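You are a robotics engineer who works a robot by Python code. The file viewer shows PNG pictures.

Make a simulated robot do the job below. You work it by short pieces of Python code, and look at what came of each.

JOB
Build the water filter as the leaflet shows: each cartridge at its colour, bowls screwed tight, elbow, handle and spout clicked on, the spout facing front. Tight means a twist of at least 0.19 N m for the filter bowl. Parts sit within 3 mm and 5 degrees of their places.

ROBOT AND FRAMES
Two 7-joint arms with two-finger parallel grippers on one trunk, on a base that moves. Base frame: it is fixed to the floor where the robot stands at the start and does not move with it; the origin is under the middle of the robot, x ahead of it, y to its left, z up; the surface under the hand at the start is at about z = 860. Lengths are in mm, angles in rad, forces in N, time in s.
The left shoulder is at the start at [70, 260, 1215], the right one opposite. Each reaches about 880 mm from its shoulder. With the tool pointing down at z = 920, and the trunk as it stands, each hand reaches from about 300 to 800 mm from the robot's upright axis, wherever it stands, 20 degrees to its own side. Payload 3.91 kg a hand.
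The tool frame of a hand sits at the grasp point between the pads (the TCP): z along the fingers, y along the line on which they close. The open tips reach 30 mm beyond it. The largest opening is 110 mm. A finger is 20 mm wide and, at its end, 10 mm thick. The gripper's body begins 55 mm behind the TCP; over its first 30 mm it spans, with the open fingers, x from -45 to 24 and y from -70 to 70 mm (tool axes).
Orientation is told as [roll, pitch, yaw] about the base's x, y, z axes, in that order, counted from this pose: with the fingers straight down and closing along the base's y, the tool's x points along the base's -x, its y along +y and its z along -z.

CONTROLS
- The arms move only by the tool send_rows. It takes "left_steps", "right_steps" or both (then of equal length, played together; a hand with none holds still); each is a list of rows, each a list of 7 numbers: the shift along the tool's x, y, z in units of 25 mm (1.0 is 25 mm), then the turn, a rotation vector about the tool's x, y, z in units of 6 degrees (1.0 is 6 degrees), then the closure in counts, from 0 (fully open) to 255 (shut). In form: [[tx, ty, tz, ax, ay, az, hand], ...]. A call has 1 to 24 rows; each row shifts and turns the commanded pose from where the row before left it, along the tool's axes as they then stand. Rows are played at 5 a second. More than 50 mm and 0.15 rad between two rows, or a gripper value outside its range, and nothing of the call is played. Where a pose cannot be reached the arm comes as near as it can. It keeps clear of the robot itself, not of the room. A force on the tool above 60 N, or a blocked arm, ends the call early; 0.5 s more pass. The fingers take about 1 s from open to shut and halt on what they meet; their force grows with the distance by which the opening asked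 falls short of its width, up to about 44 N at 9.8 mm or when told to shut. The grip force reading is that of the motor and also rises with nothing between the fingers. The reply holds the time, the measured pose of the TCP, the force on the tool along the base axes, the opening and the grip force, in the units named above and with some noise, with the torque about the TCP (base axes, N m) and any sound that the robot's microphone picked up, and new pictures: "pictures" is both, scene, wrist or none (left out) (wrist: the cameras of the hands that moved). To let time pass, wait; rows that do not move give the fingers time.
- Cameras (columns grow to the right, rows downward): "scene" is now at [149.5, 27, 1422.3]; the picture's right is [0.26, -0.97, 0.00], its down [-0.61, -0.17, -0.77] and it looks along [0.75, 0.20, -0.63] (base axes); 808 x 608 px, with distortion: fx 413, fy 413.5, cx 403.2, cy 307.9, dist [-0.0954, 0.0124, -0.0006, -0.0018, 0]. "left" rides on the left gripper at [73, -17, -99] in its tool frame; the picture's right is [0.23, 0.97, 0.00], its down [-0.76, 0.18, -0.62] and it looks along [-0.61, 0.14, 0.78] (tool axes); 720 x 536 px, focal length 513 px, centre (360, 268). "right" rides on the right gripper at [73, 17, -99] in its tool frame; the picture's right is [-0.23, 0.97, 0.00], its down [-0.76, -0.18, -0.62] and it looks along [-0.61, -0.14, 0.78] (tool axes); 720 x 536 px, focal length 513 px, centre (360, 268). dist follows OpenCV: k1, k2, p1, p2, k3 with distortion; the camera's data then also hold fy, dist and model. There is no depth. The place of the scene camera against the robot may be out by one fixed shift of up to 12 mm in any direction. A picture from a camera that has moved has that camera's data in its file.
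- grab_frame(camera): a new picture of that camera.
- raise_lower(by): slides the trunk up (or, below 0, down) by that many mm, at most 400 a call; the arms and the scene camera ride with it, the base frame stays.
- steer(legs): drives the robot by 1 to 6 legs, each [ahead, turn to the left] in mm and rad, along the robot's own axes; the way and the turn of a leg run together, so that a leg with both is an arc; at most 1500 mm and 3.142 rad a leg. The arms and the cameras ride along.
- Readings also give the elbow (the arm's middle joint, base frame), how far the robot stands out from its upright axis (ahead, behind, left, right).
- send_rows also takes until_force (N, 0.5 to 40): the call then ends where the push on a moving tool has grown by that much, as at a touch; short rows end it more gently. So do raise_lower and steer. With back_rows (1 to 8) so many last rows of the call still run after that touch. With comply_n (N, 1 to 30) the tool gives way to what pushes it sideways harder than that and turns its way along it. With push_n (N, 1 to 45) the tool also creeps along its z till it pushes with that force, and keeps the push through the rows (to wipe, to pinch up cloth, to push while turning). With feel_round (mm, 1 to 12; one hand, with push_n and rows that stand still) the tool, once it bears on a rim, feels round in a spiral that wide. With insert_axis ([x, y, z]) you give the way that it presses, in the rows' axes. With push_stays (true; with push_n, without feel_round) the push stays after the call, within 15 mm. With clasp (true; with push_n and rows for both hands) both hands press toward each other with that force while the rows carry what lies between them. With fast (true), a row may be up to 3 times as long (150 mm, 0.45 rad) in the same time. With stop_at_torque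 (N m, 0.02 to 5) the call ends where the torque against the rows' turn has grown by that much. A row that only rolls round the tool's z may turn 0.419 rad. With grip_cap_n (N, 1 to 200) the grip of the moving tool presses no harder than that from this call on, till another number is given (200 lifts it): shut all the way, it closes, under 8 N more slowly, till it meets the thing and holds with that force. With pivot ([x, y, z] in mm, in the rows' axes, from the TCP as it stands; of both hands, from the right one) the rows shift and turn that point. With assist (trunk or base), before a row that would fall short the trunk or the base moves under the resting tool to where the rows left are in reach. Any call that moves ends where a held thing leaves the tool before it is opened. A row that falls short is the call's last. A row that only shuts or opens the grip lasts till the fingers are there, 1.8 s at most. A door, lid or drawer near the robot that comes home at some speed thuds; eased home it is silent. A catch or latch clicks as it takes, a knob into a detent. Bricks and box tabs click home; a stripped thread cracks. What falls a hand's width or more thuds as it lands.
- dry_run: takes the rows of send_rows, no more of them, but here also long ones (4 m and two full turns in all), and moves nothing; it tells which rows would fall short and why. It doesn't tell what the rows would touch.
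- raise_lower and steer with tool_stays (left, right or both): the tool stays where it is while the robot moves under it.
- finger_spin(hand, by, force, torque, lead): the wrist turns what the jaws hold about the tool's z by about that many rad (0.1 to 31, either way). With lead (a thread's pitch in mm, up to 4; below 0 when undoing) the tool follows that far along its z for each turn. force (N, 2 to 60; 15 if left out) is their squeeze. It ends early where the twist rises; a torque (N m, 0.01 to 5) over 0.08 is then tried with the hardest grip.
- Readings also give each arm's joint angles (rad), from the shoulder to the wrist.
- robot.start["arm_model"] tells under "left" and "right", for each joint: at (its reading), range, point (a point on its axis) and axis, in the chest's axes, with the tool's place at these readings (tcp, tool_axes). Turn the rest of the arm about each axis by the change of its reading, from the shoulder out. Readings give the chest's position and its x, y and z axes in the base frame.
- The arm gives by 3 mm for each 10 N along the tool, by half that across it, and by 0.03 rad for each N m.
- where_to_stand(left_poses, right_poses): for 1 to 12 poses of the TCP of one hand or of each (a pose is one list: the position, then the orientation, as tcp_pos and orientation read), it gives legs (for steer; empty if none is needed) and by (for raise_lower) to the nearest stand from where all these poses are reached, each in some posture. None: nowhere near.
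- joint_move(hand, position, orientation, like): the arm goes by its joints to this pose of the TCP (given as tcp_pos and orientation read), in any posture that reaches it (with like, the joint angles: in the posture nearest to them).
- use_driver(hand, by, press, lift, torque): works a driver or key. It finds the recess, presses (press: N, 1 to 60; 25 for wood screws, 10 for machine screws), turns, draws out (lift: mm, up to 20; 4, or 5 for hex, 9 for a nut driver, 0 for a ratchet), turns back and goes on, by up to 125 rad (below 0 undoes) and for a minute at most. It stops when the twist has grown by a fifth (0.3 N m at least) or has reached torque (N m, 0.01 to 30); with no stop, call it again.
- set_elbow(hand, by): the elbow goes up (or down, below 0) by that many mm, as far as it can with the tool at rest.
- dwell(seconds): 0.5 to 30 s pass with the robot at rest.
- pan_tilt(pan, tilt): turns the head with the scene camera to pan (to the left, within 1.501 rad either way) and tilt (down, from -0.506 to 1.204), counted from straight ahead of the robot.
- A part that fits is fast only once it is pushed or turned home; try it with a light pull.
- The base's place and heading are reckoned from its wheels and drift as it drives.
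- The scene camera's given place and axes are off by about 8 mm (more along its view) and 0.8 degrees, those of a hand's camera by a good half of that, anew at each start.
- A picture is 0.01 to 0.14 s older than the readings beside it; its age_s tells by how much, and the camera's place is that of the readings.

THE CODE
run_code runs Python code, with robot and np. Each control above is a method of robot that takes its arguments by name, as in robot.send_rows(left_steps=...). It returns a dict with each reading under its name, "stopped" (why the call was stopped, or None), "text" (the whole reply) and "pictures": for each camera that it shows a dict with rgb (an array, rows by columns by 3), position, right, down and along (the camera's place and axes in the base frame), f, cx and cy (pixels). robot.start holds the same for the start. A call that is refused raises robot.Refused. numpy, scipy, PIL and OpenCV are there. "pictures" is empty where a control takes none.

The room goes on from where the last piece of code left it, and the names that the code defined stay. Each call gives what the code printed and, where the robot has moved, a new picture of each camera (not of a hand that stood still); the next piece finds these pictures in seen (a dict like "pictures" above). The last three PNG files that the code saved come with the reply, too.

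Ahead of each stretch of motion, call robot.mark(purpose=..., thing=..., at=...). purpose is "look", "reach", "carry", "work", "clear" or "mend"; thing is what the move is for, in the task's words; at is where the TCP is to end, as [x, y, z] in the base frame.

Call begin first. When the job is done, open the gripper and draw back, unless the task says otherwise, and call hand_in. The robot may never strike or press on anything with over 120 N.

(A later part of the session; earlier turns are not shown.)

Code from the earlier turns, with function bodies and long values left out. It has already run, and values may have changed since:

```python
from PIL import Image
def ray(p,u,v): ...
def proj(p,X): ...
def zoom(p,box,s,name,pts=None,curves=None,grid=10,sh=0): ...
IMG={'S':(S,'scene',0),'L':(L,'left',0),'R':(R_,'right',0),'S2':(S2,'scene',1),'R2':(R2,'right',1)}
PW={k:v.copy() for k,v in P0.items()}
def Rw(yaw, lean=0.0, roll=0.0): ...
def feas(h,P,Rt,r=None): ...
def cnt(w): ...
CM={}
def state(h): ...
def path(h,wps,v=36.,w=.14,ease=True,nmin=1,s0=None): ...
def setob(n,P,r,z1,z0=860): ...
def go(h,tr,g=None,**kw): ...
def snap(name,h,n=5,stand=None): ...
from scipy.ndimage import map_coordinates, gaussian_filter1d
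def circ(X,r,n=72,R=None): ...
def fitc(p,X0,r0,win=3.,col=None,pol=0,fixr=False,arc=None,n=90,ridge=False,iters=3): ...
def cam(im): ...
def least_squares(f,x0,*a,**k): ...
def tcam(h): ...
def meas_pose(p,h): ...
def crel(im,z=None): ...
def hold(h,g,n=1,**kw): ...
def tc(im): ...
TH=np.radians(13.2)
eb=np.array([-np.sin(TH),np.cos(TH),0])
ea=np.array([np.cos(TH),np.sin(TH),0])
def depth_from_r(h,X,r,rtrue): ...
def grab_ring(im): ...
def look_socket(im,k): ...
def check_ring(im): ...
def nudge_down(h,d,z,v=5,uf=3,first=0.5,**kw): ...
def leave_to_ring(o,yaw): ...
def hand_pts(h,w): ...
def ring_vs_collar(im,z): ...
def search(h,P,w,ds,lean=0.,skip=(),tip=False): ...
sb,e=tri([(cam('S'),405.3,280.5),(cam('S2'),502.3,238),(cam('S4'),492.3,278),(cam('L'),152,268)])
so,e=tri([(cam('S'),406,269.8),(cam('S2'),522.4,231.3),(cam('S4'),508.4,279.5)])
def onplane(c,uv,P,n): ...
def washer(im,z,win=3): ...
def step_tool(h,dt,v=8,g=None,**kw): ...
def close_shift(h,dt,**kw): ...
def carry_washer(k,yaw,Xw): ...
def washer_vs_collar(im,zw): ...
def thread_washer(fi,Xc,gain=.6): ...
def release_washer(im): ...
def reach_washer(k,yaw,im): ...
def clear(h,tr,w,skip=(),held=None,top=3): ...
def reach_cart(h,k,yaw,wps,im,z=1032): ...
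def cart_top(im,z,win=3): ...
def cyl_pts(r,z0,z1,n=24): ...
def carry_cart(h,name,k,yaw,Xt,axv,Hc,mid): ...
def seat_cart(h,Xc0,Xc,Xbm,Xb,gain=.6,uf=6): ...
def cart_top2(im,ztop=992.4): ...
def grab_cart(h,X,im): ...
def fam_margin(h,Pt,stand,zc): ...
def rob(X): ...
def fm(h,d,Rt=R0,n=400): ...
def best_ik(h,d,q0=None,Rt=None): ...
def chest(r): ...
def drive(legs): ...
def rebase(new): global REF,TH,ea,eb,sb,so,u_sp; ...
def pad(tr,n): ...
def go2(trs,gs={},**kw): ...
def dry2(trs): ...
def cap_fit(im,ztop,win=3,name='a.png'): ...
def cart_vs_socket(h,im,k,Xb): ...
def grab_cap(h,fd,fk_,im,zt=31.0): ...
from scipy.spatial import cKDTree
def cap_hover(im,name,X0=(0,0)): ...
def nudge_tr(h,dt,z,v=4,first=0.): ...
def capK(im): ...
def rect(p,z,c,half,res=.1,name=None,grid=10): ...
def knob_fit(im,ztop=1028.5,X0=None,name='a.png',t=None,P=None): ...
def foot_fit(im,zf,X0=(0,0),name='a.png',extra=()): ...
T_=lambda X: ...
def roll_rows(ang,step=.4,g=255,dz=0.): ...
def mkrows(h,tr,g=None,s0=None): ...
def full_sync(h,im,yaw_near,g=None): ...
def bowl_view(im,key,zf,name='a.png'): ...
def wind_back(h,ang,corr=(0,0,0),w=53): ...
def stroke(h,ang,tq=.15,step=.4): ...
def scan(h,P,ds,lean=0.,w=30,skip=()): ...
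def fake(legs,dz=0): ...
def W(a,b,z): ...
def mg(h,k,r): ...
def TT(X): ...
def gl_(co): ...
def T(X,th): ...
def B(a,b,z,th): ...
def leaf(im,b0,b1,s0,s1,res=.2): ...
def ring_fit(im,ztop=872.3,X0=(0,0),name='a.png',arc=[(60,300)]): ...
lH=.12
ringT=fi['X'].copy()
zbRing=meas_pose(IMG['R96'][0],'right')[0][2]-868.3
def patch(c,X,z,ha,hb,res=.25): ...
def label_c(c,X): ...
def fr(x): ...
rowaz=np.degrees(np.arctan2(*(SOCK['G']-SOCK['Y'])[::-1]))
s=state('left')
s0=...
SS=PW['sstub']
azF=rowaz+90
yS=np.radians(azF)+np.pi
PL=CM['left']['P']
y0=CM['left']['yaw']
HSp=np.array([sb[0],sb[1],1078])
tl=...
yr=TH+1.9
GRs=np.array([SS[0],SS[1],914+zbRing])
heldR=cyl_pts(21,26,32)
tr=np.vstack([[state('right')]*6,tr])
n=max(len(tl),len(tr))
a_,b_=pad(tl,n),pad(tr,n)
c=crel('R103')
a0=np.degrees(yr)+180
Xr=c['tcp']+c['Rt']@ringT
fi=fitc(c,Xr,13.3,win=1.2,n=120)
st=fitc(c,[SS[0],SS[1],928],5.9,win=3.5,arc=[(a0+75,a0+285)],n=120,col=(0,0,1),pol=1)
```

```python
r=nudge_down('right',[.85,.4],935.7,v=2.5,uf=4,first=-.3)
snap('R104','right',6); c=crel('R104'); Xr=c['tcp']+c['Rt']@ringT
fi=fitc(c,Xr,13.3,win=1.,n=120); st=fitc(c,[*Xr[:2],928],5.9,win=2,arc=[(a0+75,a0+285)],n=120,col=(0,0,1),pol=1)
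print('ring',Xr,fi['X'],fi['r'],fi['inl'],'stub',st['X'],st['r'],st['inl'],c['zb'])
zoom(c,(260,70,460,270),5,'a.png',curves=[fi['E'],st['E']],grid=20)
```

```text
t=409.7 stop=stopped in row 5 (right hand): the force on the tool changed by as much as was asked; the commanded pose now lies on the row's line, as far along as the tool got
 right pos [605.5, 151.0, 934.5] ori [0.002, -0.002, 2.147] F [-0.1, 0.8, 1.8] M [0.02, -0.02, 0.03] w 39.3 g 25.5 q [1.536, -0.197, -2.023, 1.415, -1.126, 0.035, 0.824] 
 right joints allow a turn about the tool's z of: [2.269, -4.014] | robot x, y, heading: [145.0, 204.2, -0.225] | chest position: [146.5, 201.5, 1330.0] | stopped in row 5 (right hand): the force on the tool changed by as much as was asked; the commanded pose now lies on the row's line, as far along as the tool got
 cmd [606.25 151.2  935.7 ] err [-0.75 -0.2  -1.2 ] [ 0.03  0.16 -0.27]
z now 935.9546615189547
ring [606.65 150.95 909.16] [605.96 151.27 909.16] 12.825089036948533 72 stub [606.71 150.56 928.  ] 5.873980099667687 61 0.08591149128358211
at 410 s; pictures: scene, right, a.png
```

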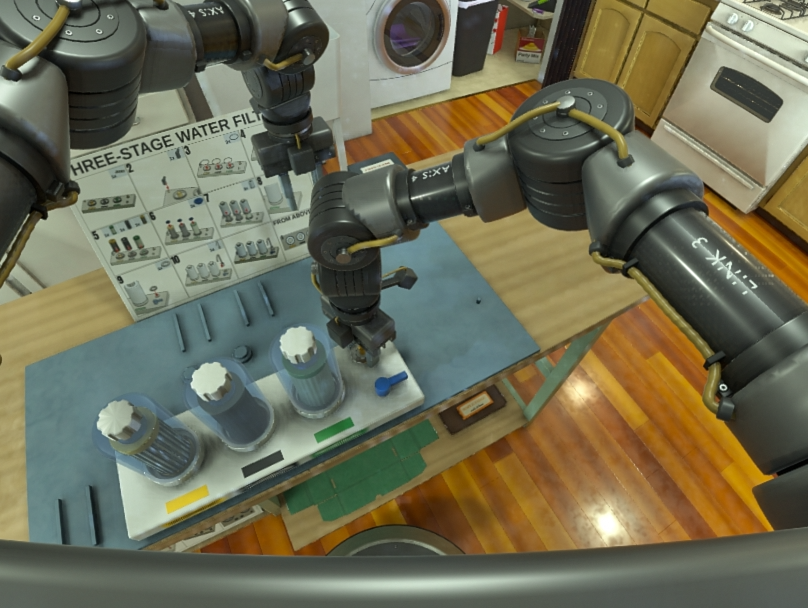

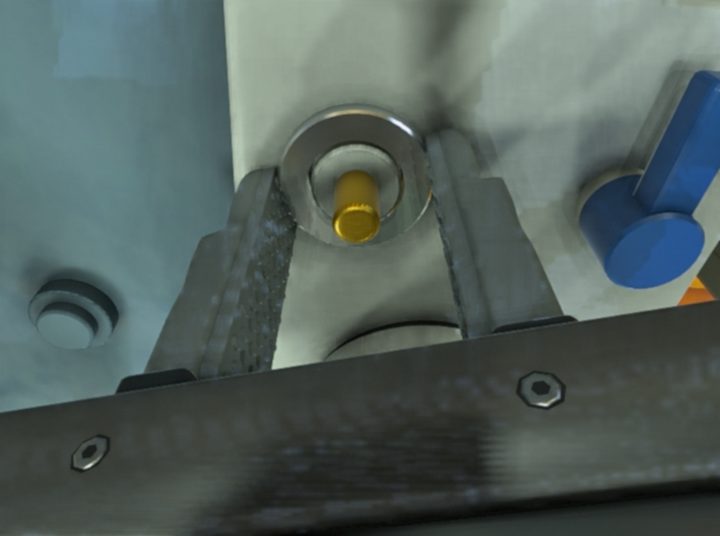

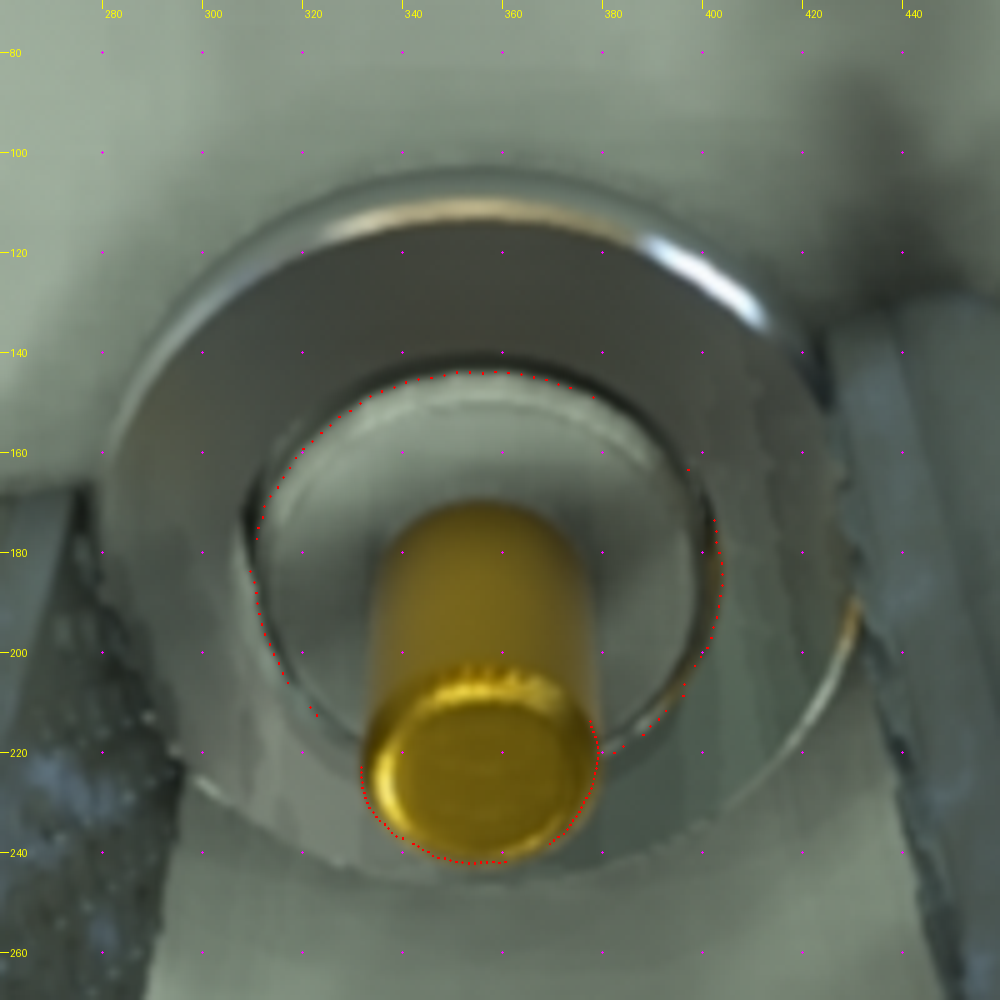

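```python
snap('L104','left',6); c=crel('L104'); print(CM['left'],c['zb'])
fh=fitc(c,[sb[0],sb[1],903],14,win=4,n=160); print('hub top',fh['X'],fh['r'],fh['inl'])
def tube_mid(c,vs,u0,half=26):
    img=c['rgb'].astype(float); out=[]; u=u0
    for v in vs:
        row=img[v-1:v+2].mean(0); xs=np.arange(int(u-half),int(u+half)); bg=np.linspace(row[xs[0]-2:xs[0]+1].mean(0),row[xs[-1]:xs[-1]+3].mean(0),len(xs))
        dv=np.linalg.norm(row[xs]-bg,axis=1); k=np.where(dv>14)[0]
        if len(k)<5: continue
        u=(xs[k[0]]+xs[k[-1]])/2; out.append((u,v,xs[k[-1]]-xs[k[0]]+1))
    return np.array(out)
M_=tube_mid(c,range(72,290,8),369,24); print(M_.round(1).tolist())
ax=np.array([[*fh['X'][:2],z] for z in np.arange(903,1030,5.)])
arch=np.array([[*(fh['X']-ea*s_)[:2],z] for s_,z in((0,1019),(15,1030),(30,1038),(45,1042),(60,1041),(75,1037),(88,1027),(101,1010),(101,1000))])
zoom(c,(270,0,460,370),3,'a.png',curves=[fh['E'],proj(c,ax),proj(c,arch),M_[:,:2]],pts=proj(c,arch),grid=20,sh=.5)
c2=cam('R69'); zoom(c2,(0,0,220,330),3,'b.png',pts=proj(c2,np.vstack([ax[::4],arch])),grid=0)
c2=cam('S97'); zoom(c2,(465,205,535,285),12,'c.png',pts=proj(c2,np.vstack([ax[::4],arch])),grid=0,sh=.5)
```

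```text
{'P': array([ 831.62,  194.7 , 1078.  ]), 'yaw': np.float64(3.389181314590396), 'lean': np.float64(0.0), 'g': np.float64(166.9090909090909)} -0.48268336366686526
hub top [833.41 191.87 903.  ] 14.54843252390309 108
[[368.0, 72.0, 25.0], [368.5, 80.0, 26.0], [368.5, 88.0, 26.0], [369.0, 96.0, 27.0], [368.5, 104.0, 28.0], [369.0, 112.0, 29.0], [369.0, 120.0, 29.0], [369.0, 128.0, 31.0], [369.0, 136.0, 31.0], [369.5, 144.0, 32.0], [369.0, 152.0, 33.0], [368.0, 160.0, 33.0], [367.5, 168.0, 34.0], [366.5, 176.0, 34.0], [366.0, 184.0, 35.0], [364.0, 192.0, 35.0], [362.5, 200.0, 34.0], [361.0, 208.0, 35.0], [359.5, 216.0, 34.0], [357.5, 224.0, 34.0], [357.0, 232.0, 33.0], [354.5, 240.0, 34.0], [353.5, 248.0, 34.0], [351.5, 256.0, 34.0], [349.5, 264.0, 34.0], [348.5, 272.0, 34.0], [346.5, 280.0, 34.0], [344.5, 288.0, 34.0]]
at 410 s; pictures: a.png, b.png, c.png
```

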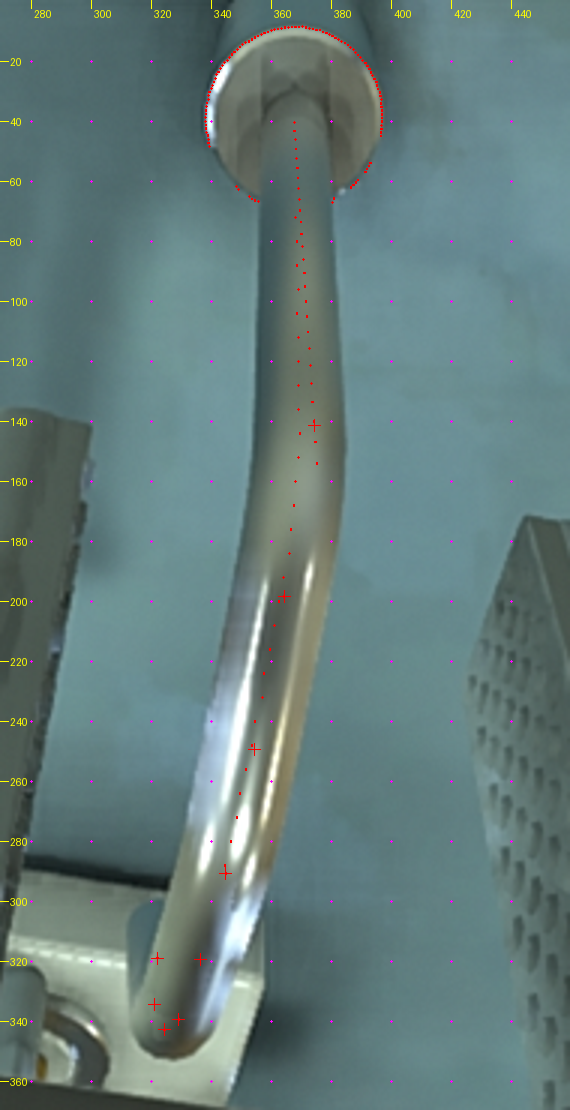

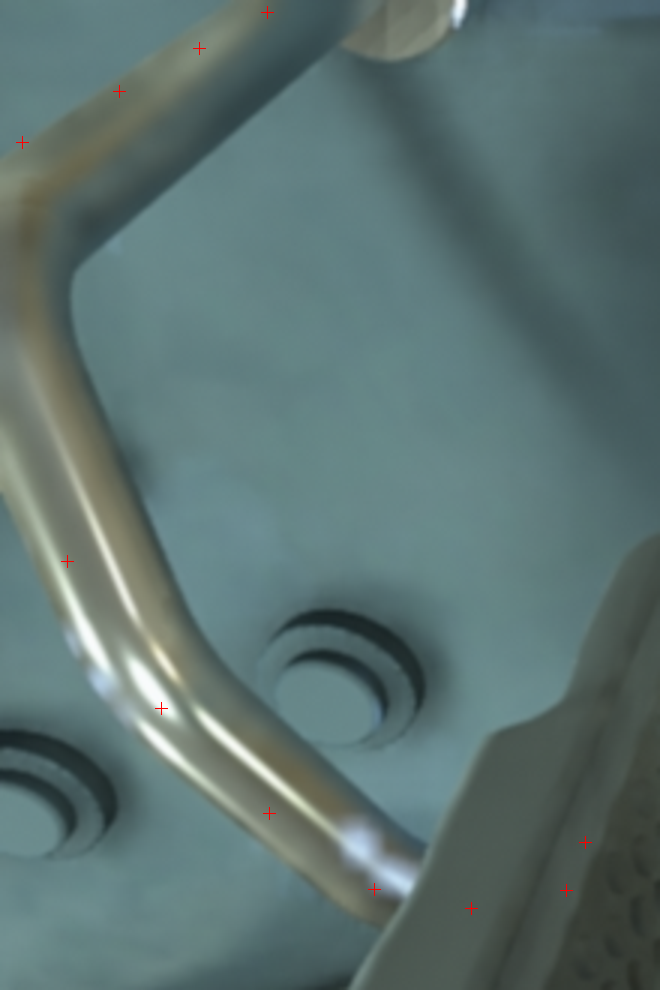

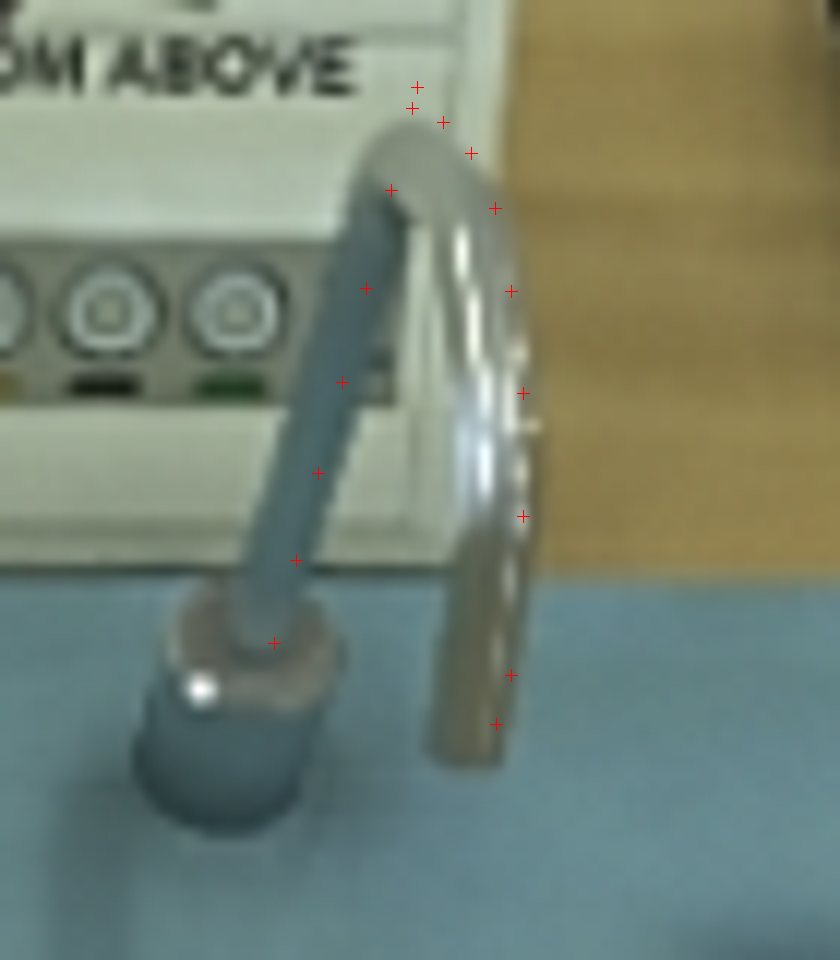

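```python
def ci(im): return cam(im)
o=[]
for im,box,sc in (('R69',(0,0,180,330),2.6),('R78',(255,245,365,375),5),('L87',(265,285,375,375),5),('S98',(295,200,350,280),9)):
    o.append(zoom(cam(im),box,sc,None,grid=20 if sc<8 else 10,sh=.6))
Wd=sum(i.width for i in o); I=Image.new('RGB',(Wd,max(i.height for i in o))); x=0
for i in o: I.paste(i,(x,0)); x+=i.width
I.crop((0,0,o[0].width+o[1].width,I.height)).save('a.png'); I.crop((o[0].width+o[1].width,0,Wd,730)).save('b.png')
print([k for k in IMG if k[0] in 'R'])
vis=[]
for im in IMG:
    if IMG[im][1]=='scene': continue
    c_=cam(im); X=np.array([[*sb[:2],910],[*sb[:2],1010]]); uv=proj(c_,X); dep=(X-c_['position'])@c_['along']
    if (dep>0).all() and (uv[:,0]>0).all() and (uv[:,0]<720).all() and (uv[:,1]>0).all() and (uv[:,1]<390).all(): print(im,uv.round(),TT(c_['position']).round())
```

```text
['R', 'R2', 'R3', 'R4', 'R5', 'R6', 'R7', 'R8', 'R9', 'R10', 'R11', 'R12', 'R13', 'R14', 'R15', 'R16', 'R17', 'R18', 'R19', 'R20', 'R21', 'R22', 'R23', 'R24', 'R25', 'R26', 'R27', 'R28', 'R29', 'R30', 'R31', 'R32', 'R33', 'R34', 'R35', 'R36', 'R37', 'R38', 'R39', 'R40', 'R41', 'R42', 'R43', 'R44', 'R45', 'R50', 'R51', 'R60', 'R61', 'R62', 'R63', 'R64', 'R65', 'R66', 'R67', 'R68', 'R69', 'R75', 'R76', 'R77', 'R78', 'R79', 'R80', 'R81', 'R82', 'R83', 'R84', 'R87', 'R93', 'R94', 'R95', 'R96', 'R97', 'R98', 'R103', 'R104']
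L [[151. 272.]
 [112. 349.]] [ 544.  190. 1296.]
R50 [[177. 253.]
 [128. 356.]] [ 591.  -24. 1211.]
R78 [[325. 288.]
 [319. 361.]] [ 523.  110. 1317.]
L103 [[362.  44.]
 [365. 130.]] [ 923.   -0. 1172.]
L104 [[362.  44.]
 [365. 130.]] [ 923.   -0. 1173.]
at 410 s; pictures: a.png, b.png
```

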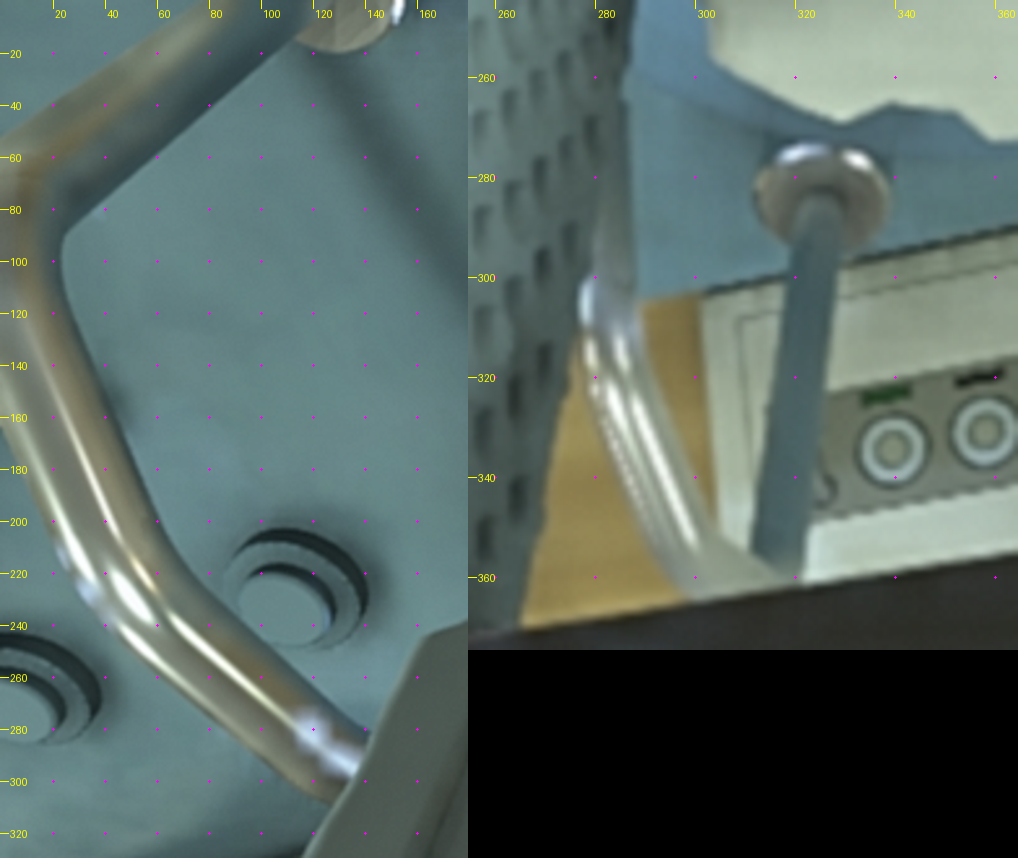

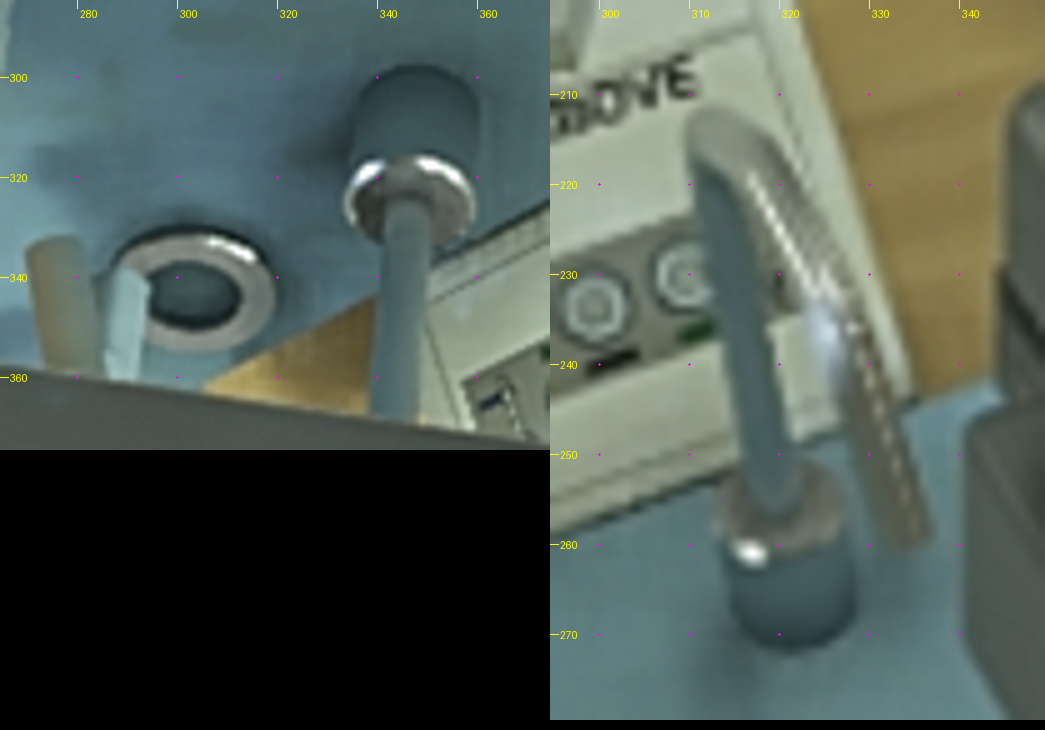

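```python
def plane(c_,p1,p2):
    n=np.cross(ray(c_,*p1),ray(c_,*p2)); return n/np.linalg.norm(n),np.array(c_['position'])
def edge_line(c_,p1,p2,win=3):
    img=c_['rgb'].astype(float); p1=np.array(p1,float);p2=np.array(p2,float); d=(p2-p1)/np.linalg.norm(p2-p1); n=np.array([-d[1],d[0]]); ts=np.linspace(0,1,40); ss=np.arange(-win-2,win+2,.1)
    pts=p1+ts[:,None,None]*(p2-p1)+ss[None,:,None]*n
    pr=np.stack([map_coordinates(img[...,k],[pts[...,1],pts[...,0]],order=1,mode='nearest') for k in range(3)],-1); g=np.linalg.norm(gaussian_filter1d(pr,7,axis=1,order=1),axis=-1); g[:,np.abs(ss)>win]=0
    o=ss[g.argmax(1)]; f=least_squares(lambda x:x[0]+x[1]*ts-o,[np.median(o),0],loss='cauchy',f_scale=.3); return p1+n*f.x[0],p2+n*(f.x[0]+f.x[1]),int((np.abs(f.fun)<.5).sum())
def tube_plane(c_,e1,e2,win=2.5):
    a=edge_line(c_,*e1,win=win); b=edge_line(c_,*e2,win=win); n1,o=plane(c_,*a[:2]); n2,_=plane(c_,*b[:2]); n2*=np.sign(n1@n2); n=n1+n2
    print('   edges',a,b); return n/np.linalg.norm(n),o,np.arccos(n1@n2)
PLn={'R69':tube_plane(cam('R69'),((8,46),(76,3)),((32,82),(110,18))),
 'L104':tube_plane(cam('L104'),((356,72),(354,135)),((380.5,72),(384.5,135))),
 'R78':tube_plane(cam('R78'),((318.3,300),(311.7,352)),((328.3,300),(322.3,352)),2),
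 'L87':tube_plane(cam('L87'),((341,338),(338.6,365)),((350,338),(348.5,365)),2)}
PLn['S97']=(*plane(cam('S97'),(486.8,254.5),(496,222.8)),0); PLn['S98']=(*plane(cam('S98'),(319.3,252),(313.2,222)),0)
for k,(n,o,w) in PLn.items(): print(k,'normal in table',TT(n).round(3),'tilt seen %.2f deg'%np.degrees(n[2]))
ks=['R69','L104','R78','L87']; N=np.array([PLn[k][0] for k in ks]); dd=np.linalg.lstsq(N[:,:2],-N[:,2],rcond=None)[0]; print('lean (a,b) deg',np.degrees(TT(dd)),np.degrees(N@[*dd,1]))
for z in(903,1010):
    X=np.linalg.lstsq(N[:,:2],np.array([PLn[k][0]@PLn[k][1] for k in ks])-N[:,2]*z,rcond=None)[0]; print(z,X,[round(float(PLn[k][0]@(np.array([*X,z])-PLn[k][1])),1) for k in PLn])
for k in ks:
    n,o,w=PLn[k]; Xc=np.array([*sb[:2],960])-o; print(k,'dia',w*np.linalg.norm(Xc[:2]))
```

```text
edges (array([ 8.75, 47.19]), array([74.66,  0.88]), 38) (array([32.43, 82.52]), array([108.95,  16.73]), 40)
   edges (array([355.95,  72.  ]), array([354.3 , 135.01]), 40) (array([380.45,  72.  ]), array([384.38, 135.01]), 40)
   edges (array([318.3, 300. ]), array([310.9, 351.9]), 38) (array([328.46, 300.02]), array([322.41, 352.01]), 28)
   edges (array([340.54, 337.96]), array([337.94, 364.94]), 38) (array([350.14, 338.01]), array([348.14, 364.98]), 25)
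R69 normal in table [-0.99 -0.15 -0.06] tilt seen -3.22 deg
L104 normal in table [-0.25  0.97 -0.01] tilt seen -0.74 deg
R78 normal in table [-0.4  -0.92 -0.03] tilt seen -1.86 deg
L87 normal in table [-0.67 -0.74 -0.04] tilt seen -2.58 deg
S97 normal in table [-0.33 -0.94 -0.02] tilt seen -1.35 deg
S98 normal in table [-0.22 -0.97 -0.01] tilt seen -0.67 deg
lean (a,b) deg [-3.4  -0.33] [ 0.19 -0.22 -0.21 -0.07]
903 [833.67 193.96] [-1.0, 1.1, 1.0, 0.4, 1.0, 0.9]
1010 [827.68 191.78] [-0.6, 0.7, 0.6, 0.3, 1.2, 1.6]
R69 dia 10.234841143828438
L104 dia 8.613551990836008
R78 dia 11.112278097965438
L87 dia 11.2296588379537
at 410 s; pictures: none, as the robot has not moved
```

```python
c_=cam('R93'); Xh=np.array([835.5,194.5,868.3]); dv=np.array([*dd,1.]); dv/=np.linalg.norm(dv)
def tcirc(X,d,r,n=80):
    u=np.cross(d,[0,1,0]); u/=np.linalg.norm(u); v=np.cross(d,u); t=np.linspace(0,2*np.pi,n); return X+r*(np.outer(np.cos(t),u)+np.outer(np.sin(t),v))
cb=dict(c_,rgb=np.clip(c_['rgb']*1.7,0,255).astype('uint8'))
zoom(cb,(395,255,515,355),8,'a.png',grid=20)
c2=cam('R97'); zoom(dict(c2,rgb=np.clip(c2['rgb']*1.5,0,255).astype('uint8')),(260,265,330,365),8,'b.png',grid=20)
c3=cam('R67'); print(proj(c3,[[*sb[:2],903]])); c3=cam('R64'); print(proj(c3,[[*sb[:2],903]]))
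for im in IMG:
    if IMG[im][1]=='scene': continue
    c3=cam(im); X=np.array([[*sb[:2],870],[*sb[:2],903]]); uv=proj(c3,X); dep=(X-c3['position'])@c3['along']
    if (dep>0).all() and (uv[:,0]>0).all() and (uv[:,0]<720).all() and (uv[:,1]>0).all() and (uv[:,1]<380).all(): print(im,uv.round().tolist(),TT(c3['position']).round())
```

```text
[[-464.99  -41.73]]
[[471.44 367.69]]
L [[163.0, 247.0], [153.0, 267.0]] [ 544.  190. 1296.]
R2 [[37.0, 150.0], [16.0, 169.0]] [ 615.  217. 1272.]
R50 [[191.0, 222.0], [179.0, 247.0]] [ 591.  -24. 1211.]
R64 [[460.0, 312.0], [471.0, 368.0]] [ 609.  -78. 1011.]
L71 [[272.0, 343.0], [269.0, 363.0]] [ 529.  355. 1316.]
R78 [[327.0, 264.0], [325.0, 283.0]] [ 523.  110. 1317.]
R79 [[323.0, 345.0], [321.0, 373.0]] [ 523.  108. 1197.]
R80 [[321.0, 348.0], [319.0, 377.0]] [ 523.  109. 1191.]
R81 [[74.0, 261.0], [54.0, 288.0]] [ 529.   55. 1190.]
R82 [[320.0, 351.0], [318.0, 379.0]] [ 522.  110. 1189.]
R83 [[69.0, 265.0], [49.0, 293.0]] [ 529.   56. 1183.]
L87 [[346.0, 305.0], [346.0, 325.0]] [ 532.  245. 1316.]
R87 [[454.0, 305.0], [468.0, 367.0]] [ 848. -166. 1025.]
L90 [[64.0, 315.0], [46.0, 343.0]] [ 520.  191. 1187.]
L92 [[63.0, 319.0], [45.0, 348.0]] [ 518.  190. 1182.]
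R93 [[455.0, 304.0], [468.0, 366.0]] [ 848. -166. 1025.]
R97 [[285.0, 295.0], [279.0, 334.0]] [ 748. -205. 1106.]
L103 [[361.0, 23.0], [362.0, 40.0]] [ 923.   -0. 1172.]
L104 [[361.0, 23.0], [362.0, 40.0]] [ 923.   -0. 1173.]
at 410 s; pictures: a.png, b.png
```

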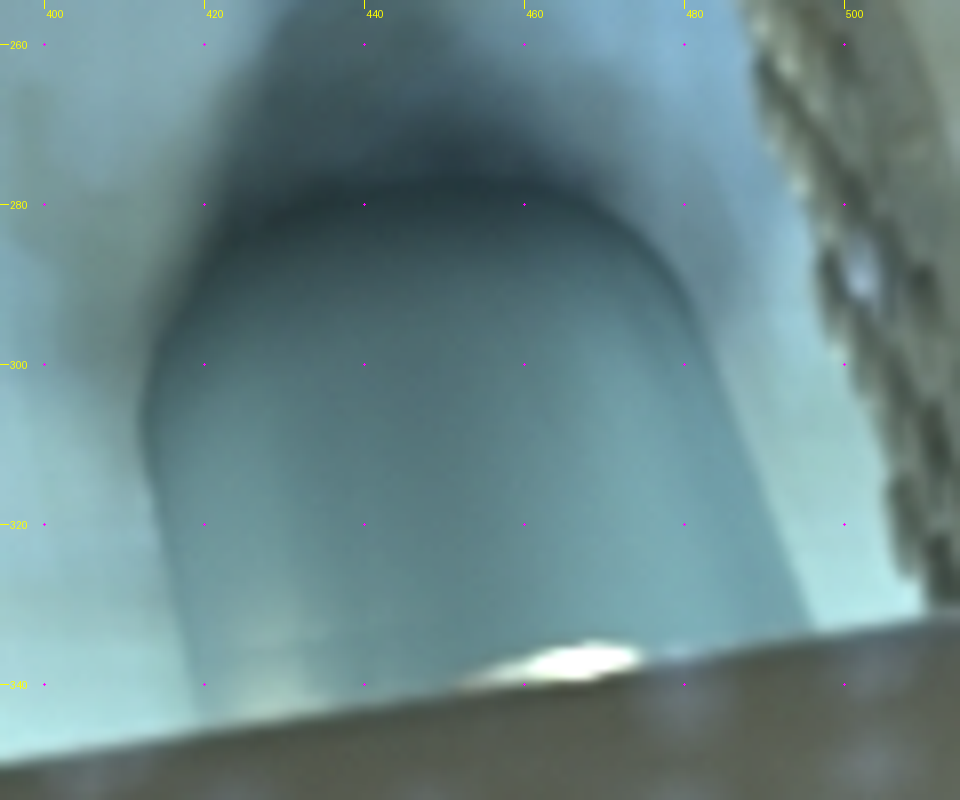

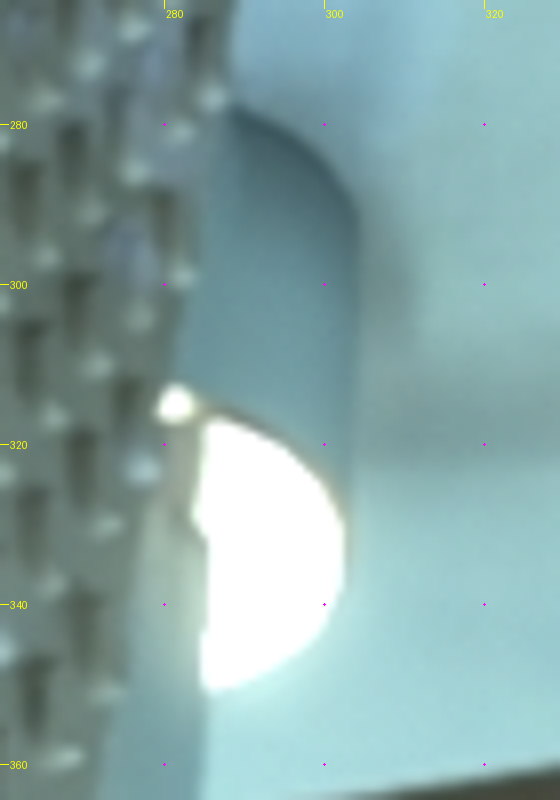

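```python
n,o,w=tube_plane(cam('R93'),((413,312),(419,342)),((482,297),(495.5,331)),2); print('hub R93',TT(n),np.degrees(n[2]),'expected if tilted',-np.degrees(n[:2]@dd),'dia',w*np.linalg.norm((Xh-o)[:2]), n@(Xh-o))
n,o,w=tube_plane(cam('R87'),((412,313),(418,342)),((481,298),(494.5,331)),3); print('hub R87',TT(n),np.degrees(n[2]),'expected if tilted',-np.degrees(n[:2]@dd))
zoom(cam('R50'),(90,190,240,400),4.5,'a.png',grid=20,sh=.5,pts=proj(cam('R50'),[Xh+dv*s_ for s_ in (0,35,70,100,130,150)]))
zoom(cam('R2'),(0,110,120,300),5,'b.png',grid=20,sh=.5,pts=proj(cam('R2'),[Xh+dv*s_ for s_ in (0,35,70,100,130,150)]))
```

```text
edges (array([412.31, 312.14]), array([418.49, 342.1 ]), 40) (array([482.95, 296.62]), array([495.58, 330.97]), 40)
hub R93 [1.   0.   0.06] 3.3836770740660316 expected if tilted 3.391783651613654 dia 27.997249316685895 0.6708220034975332
   edges (array([411.78, 313.04]), array([417.91, 342.02]), 40) (array([482.54, 297.37]), array([494.8 , 330.88]), 40)
hub R87 [1.   0.   0.06] 3.397889580958077 expected if tilted 3.3917315054035986
at 410 s; pictures: a.png, b.png
```

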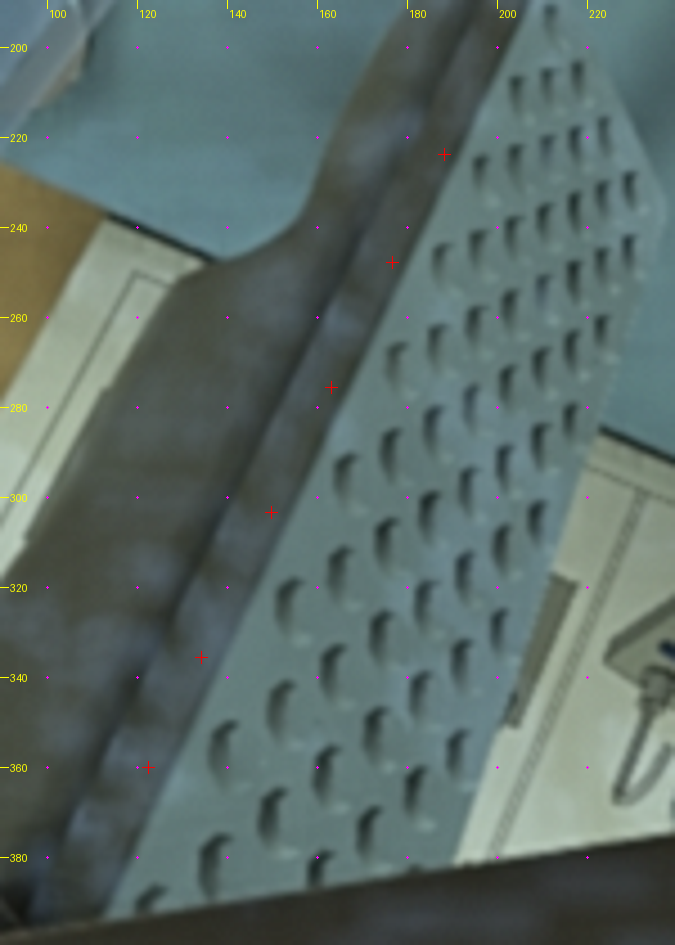

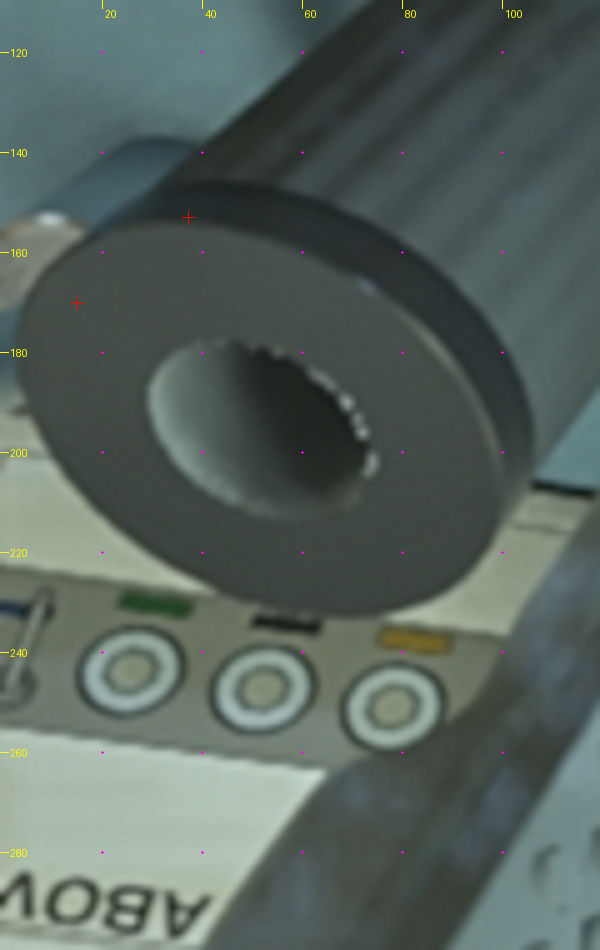

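```python
lS=-np.radians(3.4); RS=Rw(yS,lS); print(RS[:,2],-dv)
Xa=np.array([827.68,191.78,1010.])-.8*eb; GSp=Xa+dv*(-7)-np.array([0.,0.,0])
tl=path('left',[(GSp+dv*45,yS,lS),(GSp,yS,lS)],v=14)
PR=CM['right']['P']; y0=CM['right']['yaw']
PK=np.array([SS[0],SS[1],1045])-eb*260
tr=path('right',[(PR+[0,0,12],y0),(PR+W(1,-10,36),y0),(PR+W(3,-95,85),y0-.15,.15),(PK,TH+np.pi/2,.35)],v=32)
print(clear('right',tr[1:],56,top=5,skip=('sstub',)),clear('left',tl,26,top=4)); n=max(len(tl),len(tr)); a_,b_=pad(tl,n),pad(tr,n)
print([int(cKDTree(a_[i][:3]+hand_pts('left',38)@Rw(*a_[i][3:]).T).query(b_[i][:3]+hand_pts('right',56)@Rw(*b_[i][3:]).T)[0].min()) for i in range(n)])
txt=dry2({'left':tl,'right':tr}); print(txt); assert 'every row' in txt
robot.mark(purpose='clear',thing='trim ring',at=[float(x) for x in PK])
r=hold('right',cnt(54))
robot.mark(purpose='reach',thing='spout',at=[float(x) for x in GSp])
r=go2({'left':tl,'right':tr},{'left':np.linspace(cnt(38),cnt(26),len(tl)),'right':np.concatenate([[cnt(54)]*6,np.linspace(cnt(54),cnt(100),len(tr)-6)])})
snap('L105','left',6); snap('R105','right',6); snap('S105','scene',4)
t=tc('L105'); zoom(t,(260,20,470,380),3,'a.png',curves=[proj(t,[[0,0,z] for z in range(-15,100,5)]),proj(t,circ([0,0,100],14,60))],grid=20)
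```

```text
[ 0.06  0.01 -1.  ] [ 0.06  0.02 -1.  ]
[('bG', (20, 0)), ('hstub', (29, 0)), ('lever', (31, 0)), ('bGk', (41, 0)), ('spout7', (53, 0))] [('spout0', (1, 2)), ('spout1', (1, 2)), ('spout2', (7, 4)), ('spout3', (10, 7))]
[124, 113, 103, 104, 107, 113, 128, 148, 170, 194, 212, 221]
every row is in reach
t=410.3 stop=None
 right pos [605.8, 150.9, 934.2] ori [0.001, -0.003, 2.158] F [0.3, -0.1, 0.0] M [0.07, 0.02, 0.0] w 54.3 g 0.0 q [1.536, -0.199, -2.025, 1.414, -1.124, 0.037, 0.815] 
 right joints allow a turn about the tool's z of: [2.269, -4.014] | robot x, y, heading: [145.0, 204.2, -0.225] | chest position: [146.6, 201.4, 1330.0]
 cmd [606.25 151.2  935.95] err [-0.45 -0.3  -1.75] [0.11 0.14 0.36]
t=413.4 stop=None
 left pos [827.6, 190.9, 1002.5] ori [0.002, 0.059, -2.891] F [0.7, 0.2, -0.7] M [0.02, 0.04, -0.01] w 26.0 g 0.1 q [1.648, 0.042, -2.136, 0.895, -1.147, 0.346, -0.173]
 right pos [668.8, -102.2, 1045.1] ori [-0.004, -0.352, 1.821] F [1.2, 0.4, -0.8] M [0.03, 0.0, -0.02] w 100.3 g 0.1 q [1.688, 0.442, -1.92, 1.37, -1.124, 0.473, 0.511] 
 left joints allow a turn about the tool's z of: [3.142, -3.491] | right joints allow a turn about the tool's z of: [2.618, -3.84] | robot x, y, heading: [144.9, 204.2, -0.225] | chest position: [147.1, 201.3, 1324.3]
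left err [-0.67 -0.25 -0.51] [-0.12 -0.01  0.17]
right err [-1.36 -1.19  0.1 ] [ 0.16 -0.18 -0.17]
at 413 s; pictures: scene, right, left, a.png
```

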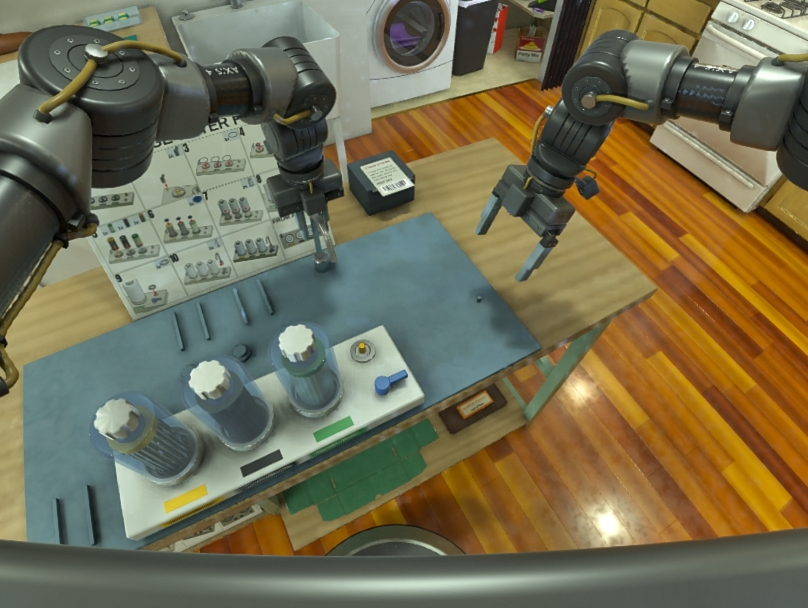

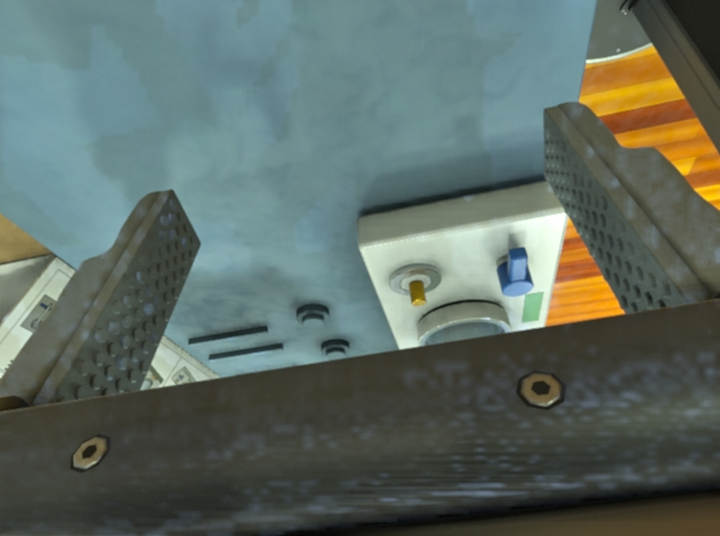

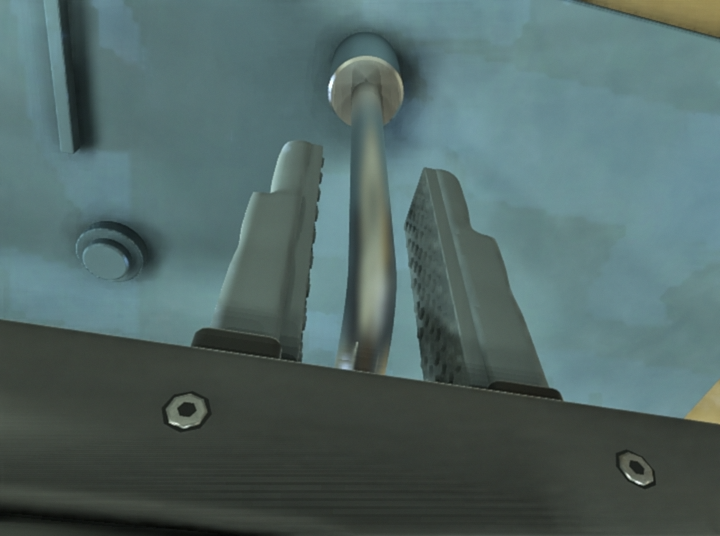

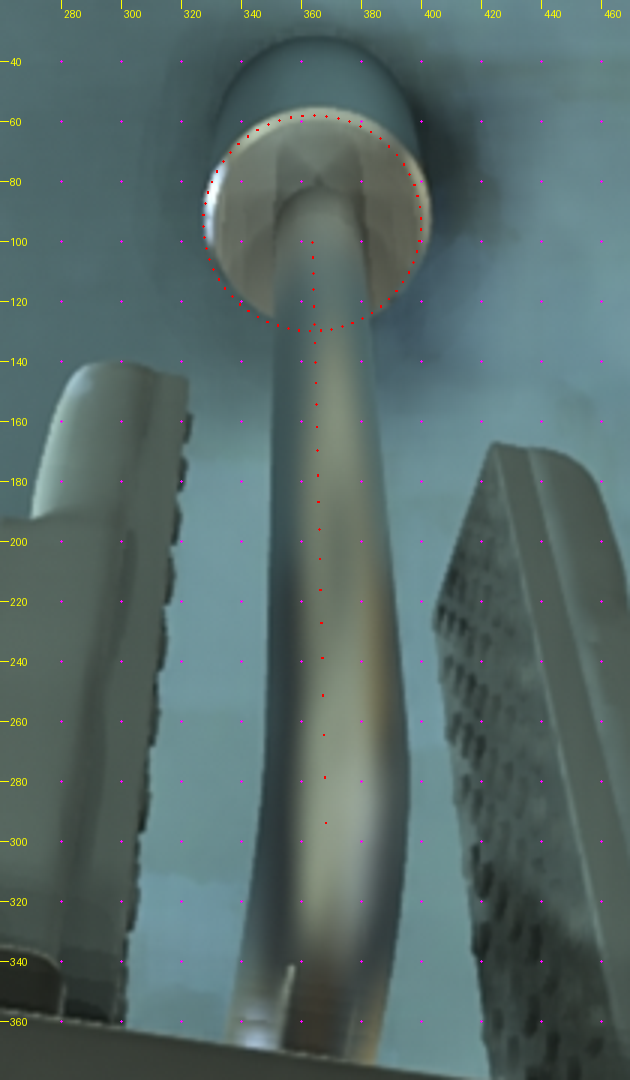

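```python
def hub_fit(im,name='a.png',X0=(0,0,100)):
    t=tc(im); ft=fitc(t,X0,14.5,win=2.5,n=180,arc=[(-140,140)]); print('hub top',ft['X'],'%.2f'%ft['r'],ft['inl'])
    fb=fitc(t,[*ft['X'][:2],134],ft['r'],win=3,n=240,arc=[(-70,45)],fixr=True); print('hub bottom',fb['X'],fb['inl'])
    n,o,w=tube_plane(t,((350.5,135),(347.5,255)),((383,135),(393,255)),4)
    for z in (0,50,100): print('   riser y at x=0, z=%d: %.2f'%(z,(n@o-n[2]*z)/n[1]),end=''); 
    print('  width',w*np.hypot(*o[:2]))
    zoom(t,(300,15,430,145),7,name,curves=[ft['E'],fb['E']],grid=20); return ft,fb
ft,fb=hub_fit('L105','b.png')
r=close_shift('left',[0,.6,0],grip_cap_n=200)
snap('L106','left',6); P,Rt=meas_pose(IMG['L106'][0],'left'); print(P)
t=tc('L106'); ft=fitc(t,[0,0,100],14.5,win=2.5,n=180,arc=[(-140,140)]); print('hub top',ft['X'],'%.2f'%ft['r'],ft['inl'])
fb=fitc(t,[*ft['X'][:2],134],ft['r'],win=3,n=240,arc=[(-70,45)],fixr=True); print('hub bottom',fb['X'],fb['inl'])
zoom(t,(260,20,470,380),3,'a.png',curves=[ft['E'],fb['E'],proj(t,[[0,0,z] for z in range(-15,100,5)])],grid=20)
```

```text
hub top [  0.52   0.59 100.  ] 14.58 104
hub bottom [  0.42   0.57 134.  ] 60
   edges (array([350.61, 135.  ]), array([348.17, 255.02]), 40) (array([383.43, 134.96]), array([394.74, 254.86]), 36)
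   riser y at x=0, z=0: 0.98   riser y at x=0, z=50: 0.88   riser y at x=0, z=100: 0.77  width 10.673144941400787
t=414.3 stop=None
 left pos [826.9, 190.0, 1002.1] ori [0.002, 0.059, -2.891] F [-0.8, 0.0, -0.4] M [-0.03, -0.02, 0.02] w 10.2 g 44.1 q [1.646, 0.038, -2.14, 0.887, -1.147, 0.349, -0.176] 
 left joints allow a turn about the tool's z of: [3.142, -3.491] | robot x, y, heading: [145.0, 204.2, -0.225] | chest position: [147.1, 201.4, 1324.3]
 cmd [ 828.42  190.57 1003.01] err [-1.52 -0.57 -0.91] [-0.12 -0.01  0.17]
[ 827.17  190.75 1002.47]
hub top [  0.04  -0.28 100.  ] 14.48 107
hub bottom [ -0.06  -0.41 134.  ] 58
at 414 s; pictures: scene, left, b.png, a.png
```

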